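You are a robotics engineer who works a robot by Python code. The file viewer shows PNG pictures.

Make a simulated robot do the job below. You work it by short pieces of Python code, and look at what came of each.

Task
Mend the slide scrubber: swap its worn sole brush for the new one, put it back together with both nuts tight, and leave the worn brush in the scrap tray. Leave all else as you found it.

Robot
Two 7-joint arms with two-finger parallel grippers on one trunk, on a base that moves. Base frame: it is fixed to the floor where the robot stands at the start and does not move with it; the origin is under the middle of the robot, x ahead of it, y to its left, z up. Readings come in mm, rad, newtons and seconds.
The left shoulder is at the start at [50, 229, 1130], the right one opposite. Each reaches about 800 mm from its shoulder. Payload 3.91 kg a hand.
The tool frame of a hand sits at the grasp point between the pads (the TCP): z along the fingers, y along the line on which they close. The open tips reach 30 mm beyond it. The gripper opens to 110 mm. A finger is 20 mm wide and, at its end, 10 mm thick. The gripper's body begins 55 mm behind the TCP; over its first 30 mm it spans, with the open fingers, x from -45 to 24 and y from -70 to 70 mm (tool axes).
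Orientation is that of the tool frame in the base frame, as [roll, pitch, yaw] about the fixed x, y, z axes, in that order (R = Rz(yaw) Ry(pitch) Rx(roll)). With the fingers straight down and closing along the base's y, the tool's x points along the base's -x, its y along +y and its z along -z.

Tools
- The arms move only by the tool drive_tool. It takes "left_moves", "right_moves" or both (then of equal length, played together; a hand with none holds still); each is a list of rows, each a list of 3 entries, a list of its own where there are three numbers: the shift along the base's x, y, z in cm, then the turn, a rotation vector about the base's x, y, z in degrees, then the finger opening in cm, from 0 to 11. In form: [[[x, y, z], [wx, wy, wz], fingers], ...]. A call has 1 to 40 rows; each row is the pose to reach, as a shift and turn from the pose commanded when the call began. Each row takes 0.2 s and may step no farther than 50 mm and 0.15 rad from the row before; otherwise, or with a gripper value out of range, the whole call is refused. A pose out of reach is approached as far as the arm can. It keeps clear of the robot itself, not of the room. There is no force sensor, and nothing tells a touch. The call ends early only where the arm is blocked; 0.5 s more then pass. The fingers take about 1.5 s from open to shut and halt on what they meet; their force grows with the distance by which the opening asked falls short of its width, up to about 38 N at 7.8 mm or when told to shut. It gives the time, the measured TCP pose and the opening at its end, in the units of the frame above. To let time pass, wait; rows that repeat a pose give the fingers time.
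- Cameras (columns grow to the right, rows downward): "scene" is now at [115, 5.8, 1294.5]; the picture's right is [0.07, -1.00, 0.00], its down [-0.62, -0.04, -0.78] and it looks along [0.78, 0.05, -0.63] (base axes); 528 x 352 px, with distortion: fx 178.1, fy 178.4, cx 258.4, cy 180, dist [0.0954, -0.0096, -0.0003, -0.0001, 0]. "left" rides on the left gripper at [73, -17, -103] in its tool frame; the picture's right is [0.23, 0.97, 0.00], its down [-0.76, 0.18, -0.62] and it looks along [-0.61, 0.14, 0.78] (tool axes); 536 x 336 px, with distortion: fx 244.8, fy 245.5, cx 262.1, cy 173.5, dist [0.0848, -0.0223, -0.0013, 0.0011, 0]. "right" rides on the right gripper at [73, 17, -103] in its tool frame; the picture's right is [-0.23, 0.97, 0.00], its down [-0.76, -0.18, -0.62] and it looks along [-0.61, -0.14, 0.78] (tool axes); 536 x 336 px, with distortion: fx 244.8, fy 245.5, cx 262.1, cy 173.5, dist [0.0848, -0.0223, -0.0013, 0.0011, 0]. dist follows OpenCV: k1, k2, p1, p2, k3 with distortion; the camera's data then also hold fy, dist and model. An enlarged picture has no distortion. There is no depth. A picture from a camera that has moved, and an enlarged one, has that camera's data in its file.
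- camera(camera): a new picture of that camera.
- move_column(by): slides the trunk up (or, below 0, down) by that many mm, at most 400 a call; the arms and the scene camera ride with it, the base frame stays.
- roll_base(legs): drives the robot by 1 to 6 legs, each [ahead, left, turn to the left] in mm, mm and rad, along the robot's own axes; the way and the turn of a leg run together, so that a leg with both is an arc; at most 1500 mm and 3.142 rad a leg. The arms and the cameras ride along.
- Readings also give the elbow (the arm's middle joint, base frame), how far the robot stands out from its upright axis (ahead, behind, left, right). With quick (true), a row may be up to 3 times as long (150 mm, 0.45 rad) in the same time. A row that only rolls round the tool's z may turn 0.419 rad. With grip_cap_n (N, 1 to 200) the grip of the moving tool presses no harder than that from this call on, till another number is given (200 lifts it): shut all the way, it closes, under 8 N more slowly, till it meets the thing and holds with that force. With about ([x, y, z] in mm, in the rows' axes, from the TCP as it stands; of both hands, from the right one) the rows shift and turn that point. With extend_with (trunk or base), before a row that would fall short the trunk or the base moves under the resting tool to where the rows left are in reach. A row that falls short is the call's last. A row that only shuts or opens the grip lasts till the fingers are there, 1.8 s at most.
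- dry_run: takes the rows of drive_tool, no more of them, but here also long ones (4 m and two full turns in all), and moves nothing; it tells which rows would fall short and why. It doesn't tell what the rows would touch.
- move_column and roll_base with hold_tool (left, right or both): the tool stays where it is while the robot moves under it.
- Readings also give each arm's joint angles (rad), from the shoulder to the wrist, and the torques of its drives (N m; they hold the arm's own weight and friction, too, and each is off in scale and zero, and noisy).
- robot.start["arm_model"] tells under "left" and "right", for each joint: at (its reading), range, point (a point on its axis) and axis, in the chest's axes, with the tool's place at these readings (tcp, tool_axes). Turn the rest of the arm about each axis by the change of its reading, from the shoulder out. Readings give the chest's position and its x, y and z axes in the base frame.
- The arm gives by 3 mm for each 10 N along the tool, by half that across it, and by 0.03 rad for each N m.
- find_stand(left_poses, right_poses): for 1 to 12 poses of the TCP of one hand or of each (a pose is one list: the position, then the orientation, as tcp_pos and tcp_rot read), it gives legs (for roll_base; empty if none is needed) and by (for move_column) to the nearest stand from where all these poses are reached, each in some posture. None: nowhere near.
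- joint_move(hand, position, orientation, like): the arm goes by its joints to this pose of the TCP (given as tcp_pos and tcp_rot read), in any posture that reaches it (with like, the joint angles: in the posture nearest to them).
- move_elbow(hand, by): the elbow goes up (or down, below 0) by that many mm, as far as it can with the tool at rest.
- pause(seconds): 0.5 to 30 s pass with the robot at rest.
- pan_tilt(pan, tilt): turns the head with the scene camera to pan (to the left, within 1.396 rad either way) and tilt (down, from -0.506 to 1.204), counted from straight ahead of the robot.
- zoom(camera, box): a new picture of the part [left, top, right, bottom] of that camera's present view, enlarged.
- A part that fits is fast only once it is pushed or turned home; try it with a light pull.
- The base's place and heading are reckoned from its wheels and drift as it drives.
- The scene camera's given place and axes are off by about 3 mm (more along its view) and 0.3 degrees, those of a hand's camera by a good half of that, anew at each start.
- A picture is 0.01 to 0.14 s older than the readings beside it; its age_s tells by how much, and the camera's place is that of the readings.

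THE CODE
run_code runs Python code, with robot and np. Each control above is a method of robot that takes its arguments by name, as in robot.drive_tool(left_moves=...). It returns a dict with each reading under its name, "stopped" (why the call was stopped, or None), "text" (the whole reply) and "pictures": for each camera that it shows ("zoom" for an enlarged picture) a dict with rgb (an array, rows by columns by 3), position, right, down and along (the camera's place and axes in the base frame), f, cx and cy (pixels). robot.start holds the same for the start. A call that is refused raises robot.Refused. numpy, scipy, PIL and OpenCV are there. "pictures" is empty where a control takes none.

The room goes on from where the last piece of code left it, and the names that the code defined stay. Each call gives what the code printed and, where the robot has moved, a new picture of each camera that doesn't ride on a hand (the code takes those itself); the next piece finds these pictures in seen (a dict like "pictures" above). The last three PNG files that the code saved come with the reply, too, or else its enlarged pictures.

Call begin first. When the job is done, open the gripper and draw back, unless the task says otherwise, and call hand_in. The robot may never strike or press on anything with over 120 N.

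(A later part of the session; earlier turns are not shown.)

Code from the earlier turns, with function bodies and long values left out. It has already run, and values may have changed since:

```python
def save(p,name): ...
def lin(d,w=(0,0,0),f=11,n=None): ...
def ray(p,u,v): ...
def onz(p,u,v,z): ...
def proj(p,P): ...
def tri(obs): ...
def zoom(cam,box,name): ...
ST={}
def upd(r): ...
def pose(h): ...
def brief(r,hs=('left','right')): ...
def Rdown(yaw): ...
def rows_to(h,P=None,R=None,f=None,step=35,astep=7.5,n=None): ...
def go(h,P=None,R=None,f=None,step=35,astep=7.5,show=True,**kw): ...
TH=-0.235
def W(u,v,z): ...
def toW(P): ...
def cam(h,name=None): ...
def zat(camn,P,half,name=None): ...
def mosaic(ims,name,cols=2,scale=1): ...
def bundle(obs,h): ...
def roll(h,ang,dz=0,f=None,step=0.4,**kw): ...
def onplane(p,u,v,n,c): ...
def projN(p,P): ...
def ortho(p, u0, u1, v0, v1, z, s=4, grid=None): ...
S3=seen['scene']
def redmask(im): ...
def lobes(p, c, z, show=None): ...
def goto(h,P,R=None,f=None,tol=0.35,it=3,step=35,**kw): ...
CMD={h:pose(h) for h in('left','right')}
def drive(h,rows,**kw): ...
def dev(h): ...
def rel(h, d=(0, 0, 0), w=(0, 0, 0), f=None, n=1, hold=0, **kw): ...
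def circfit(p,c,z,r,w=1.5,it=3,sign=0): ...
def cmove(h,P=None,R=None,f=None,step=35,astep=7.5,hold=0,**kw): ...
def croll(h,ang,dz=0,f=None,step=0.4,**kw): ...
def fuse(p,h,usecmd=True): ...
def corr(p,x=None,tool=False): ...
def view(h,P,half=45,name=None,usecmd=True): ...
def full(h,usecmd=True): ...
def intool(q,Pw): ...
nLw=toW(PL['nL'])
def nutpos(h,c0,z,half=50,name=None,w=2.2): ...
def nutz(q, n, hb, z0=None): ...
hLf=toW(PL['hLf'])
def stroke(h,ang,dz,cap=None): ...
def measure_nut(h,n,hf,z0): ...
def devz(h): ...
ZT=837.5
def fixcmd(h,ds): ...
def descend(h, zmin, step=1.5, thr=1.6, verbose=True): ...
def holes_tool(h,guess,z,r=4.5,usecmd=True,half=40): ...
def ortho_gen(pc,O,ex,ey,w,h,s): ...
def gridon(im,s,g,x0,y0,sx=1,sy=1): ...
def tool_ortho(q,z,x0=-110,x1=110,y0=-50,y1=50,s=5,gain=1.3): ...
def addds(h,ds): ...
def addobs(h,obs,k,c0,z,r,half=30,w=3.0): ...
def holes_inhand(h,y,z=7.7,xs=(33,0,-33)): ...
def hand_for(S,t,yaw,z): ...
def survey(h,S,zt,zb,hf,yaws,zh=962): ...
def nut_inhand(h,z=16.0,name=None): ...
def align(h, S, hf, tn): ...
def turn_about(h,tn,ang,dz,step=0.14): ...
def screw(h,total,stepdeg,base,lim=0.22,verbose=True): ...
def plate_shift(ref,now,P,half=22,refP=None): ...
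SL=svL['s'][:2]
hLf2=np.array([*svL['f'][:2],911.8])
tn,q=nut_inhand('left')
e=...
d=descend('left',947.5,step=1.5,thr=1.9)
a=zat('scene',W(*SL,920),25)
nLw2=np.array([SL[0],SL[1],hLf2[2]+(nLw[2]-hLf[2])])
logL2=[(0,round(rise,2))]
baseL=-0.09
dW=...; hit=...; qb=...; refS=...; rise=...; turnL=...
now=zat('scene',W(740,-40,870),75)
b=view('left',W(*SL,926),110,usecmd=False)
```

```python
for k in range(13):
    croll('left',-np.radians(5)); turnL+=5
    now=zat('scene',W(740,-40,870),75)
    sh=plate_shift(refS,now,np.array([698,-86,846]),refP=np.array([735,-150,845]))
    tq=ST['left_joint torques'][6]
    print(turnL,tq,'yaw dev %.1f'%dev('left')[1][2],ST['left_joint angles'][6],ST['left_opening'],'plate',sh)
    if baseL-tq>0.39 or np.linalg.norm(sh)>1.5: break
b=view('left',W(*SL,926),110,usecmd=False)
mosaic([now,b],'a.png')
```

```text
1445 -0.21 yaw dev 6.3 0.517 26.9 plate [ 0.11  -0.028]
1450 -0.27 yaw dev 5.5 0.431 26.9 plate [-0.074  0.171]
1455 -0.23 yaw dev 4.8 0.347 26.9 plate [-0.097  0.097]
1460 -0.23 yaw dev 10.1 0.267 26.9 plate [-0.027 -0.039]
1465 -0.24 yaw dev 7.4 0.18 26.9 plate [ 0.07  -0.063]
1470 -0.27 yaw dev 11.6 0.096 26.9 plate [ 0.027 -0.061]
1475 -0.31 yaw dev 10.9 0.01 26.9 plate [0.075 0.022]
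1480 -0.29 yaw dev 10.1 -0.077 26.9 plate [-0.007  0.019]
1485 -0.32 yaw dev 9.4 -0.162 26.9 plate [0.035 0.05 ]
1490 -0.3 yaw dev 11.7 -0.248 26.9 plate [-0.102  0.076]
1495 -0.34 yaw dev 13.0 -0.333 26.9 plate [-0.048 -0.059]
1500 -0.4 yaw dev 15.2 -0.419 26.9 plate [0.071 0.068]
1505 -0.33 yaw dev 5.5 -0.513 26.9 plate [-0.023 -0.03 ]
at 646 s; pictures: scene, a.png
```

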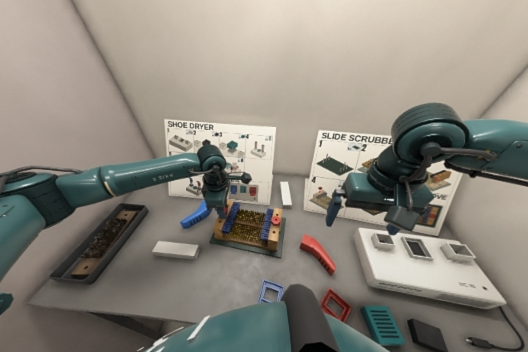

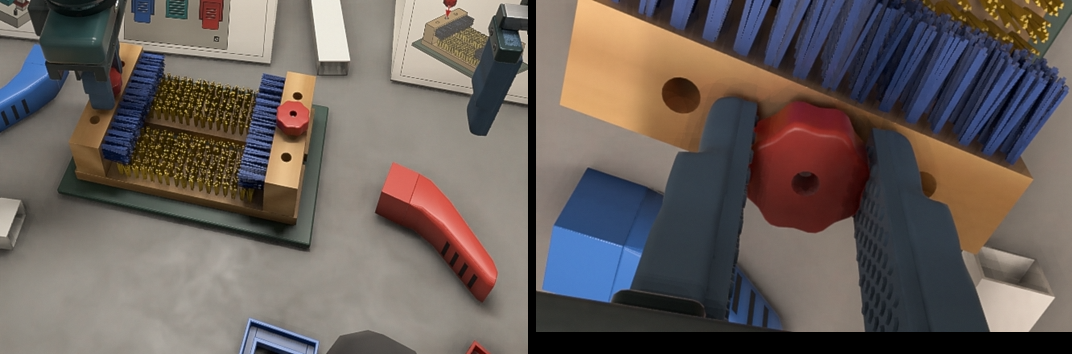

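```python
rel('left',w=(0,0,np.radians(15)),n=3); print('loosening',ST['left_joint torques'][6],dev('left')[1][2],ST['left_joint angles'][6])
for k in range(5):
    croll('left',-np.radians(5)); print(ST['left_joint torques'][6],dev('left')[1][2],ST['left_joint angles'][6])
turnL+=10
rel('left',f=4.6)
croll('left',-np.radians(270-165))
rise,tl,dW,lb,qb=measure_nut('left',nLw2,hLf2,nLw2[2])
rel('left',(0,0,60),n=3)
cmove('left',W(690,40,1130),Rdown(TH),f=11)
q=view('left',W(785,35,890),120,'a.png')
cmove('left',W(640,35,1010),Rdown(TH))
q1=view('left',W(725,110,880),70);q2=view('left',W(715,-45,880),70)
mosaic([q1,q2],'b.png')
```

```text
loosening 0.22 -15.318073892313269 -0.274
-0.35 17.95242254696385 -0.332
-0.37 10.239772074318921 -0.422
-0.34 7.489723440695881 -0.513
-0.33 14.760399900430688 -0.593
-0.39 12.020803640541766 -0.682
rise -0.39 off [-0.509  0.578] side [-0.008 -0.062] fit 4.72 0.97 3.32 0.76 tool [ 0.052  0.406 15.783] phase 17.7 res 0.05
at 655 s; pictures: scene, a.png, b.png
```

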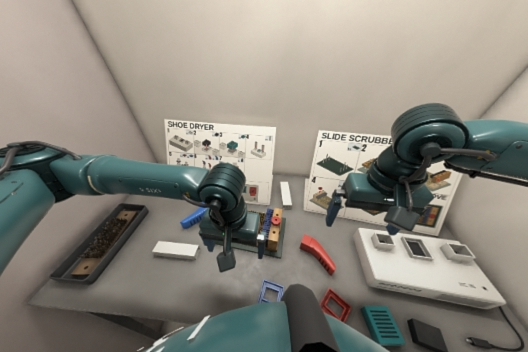

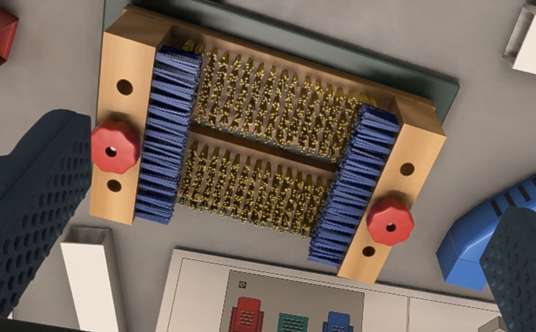

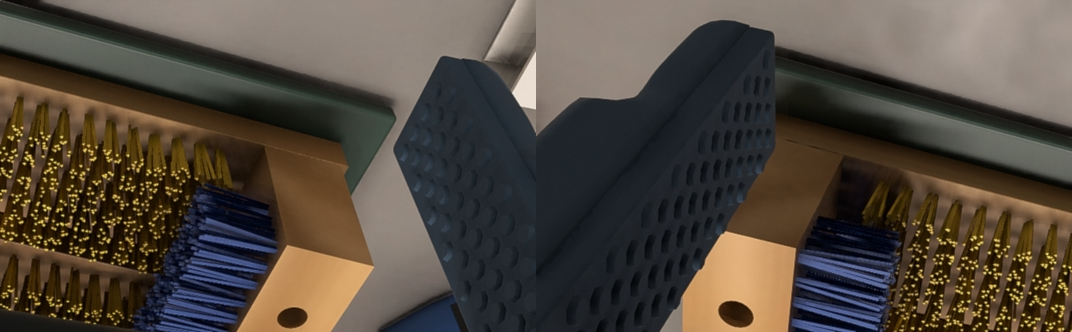

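```python
cmove('left',W(650,110,1200),Rdown(TH),f=11)
cmove('right',W(650,-260,1190),Rdown(TH),f=11)
r=upd(robot.pan_tilt(pan=0.0,tilt=0.85)); print(ST['left_opening'],ST['right_opening'],ST['stands out'])
S9=cam('scene')
mosaic([ortho(S,500,1050,-620,600,ZT+8,0.85,100) for S in(S3,S9)],'a.png',cols=1)
a=zat('scene',W(785,33,880),48); 
r=upd(robot.pan_tilt(pan=0.6,tilt=0.8))
b=zat('scene',W(689,472,850),55)
mosaic([a,b],'b.png')
r=upd(robot.pan_tilt(pan=0.068,tilt=0.677))
```

```text
109.6 110.2 [366.0, 295.0, 523.0, 534.0]
at 662 s; pictures: scene, a.png, b.png
```

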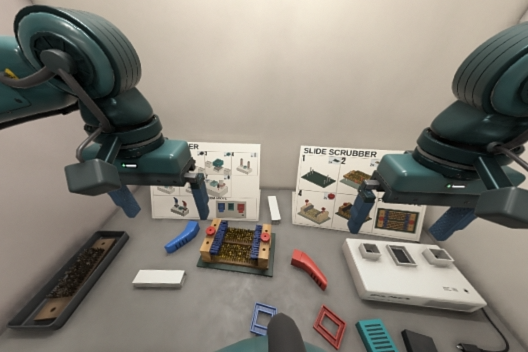

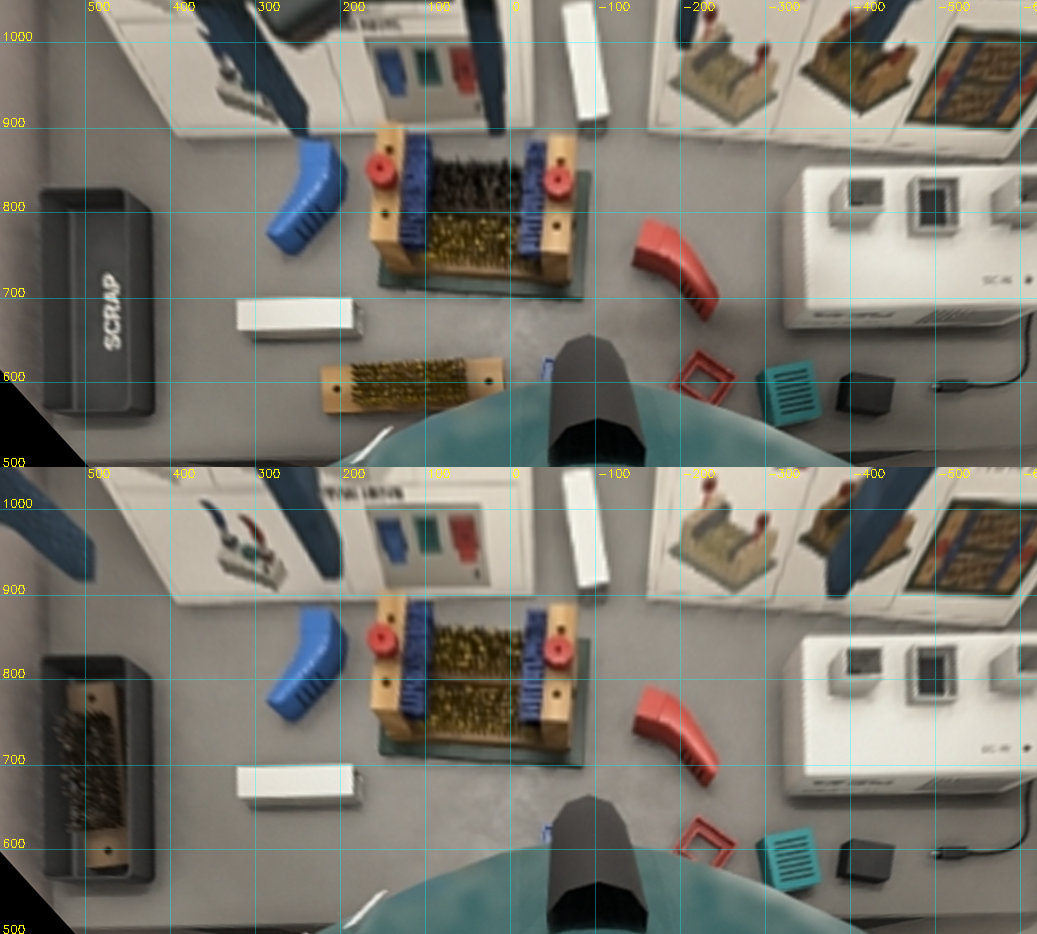

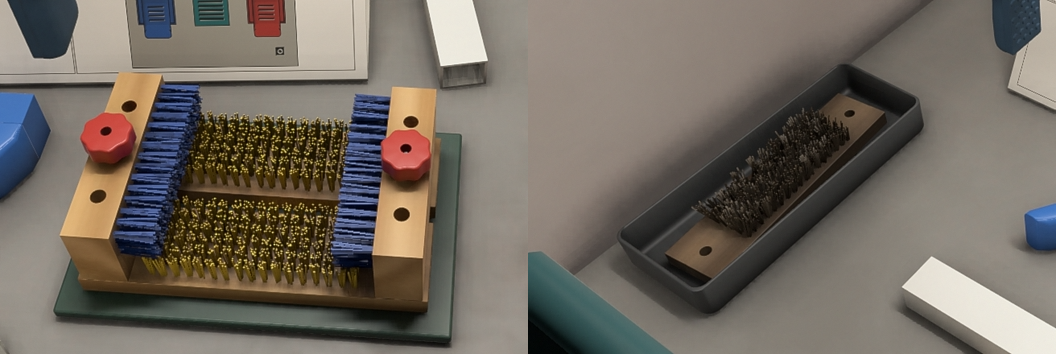

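Request:
hand_in()

```text
Handed in.
```

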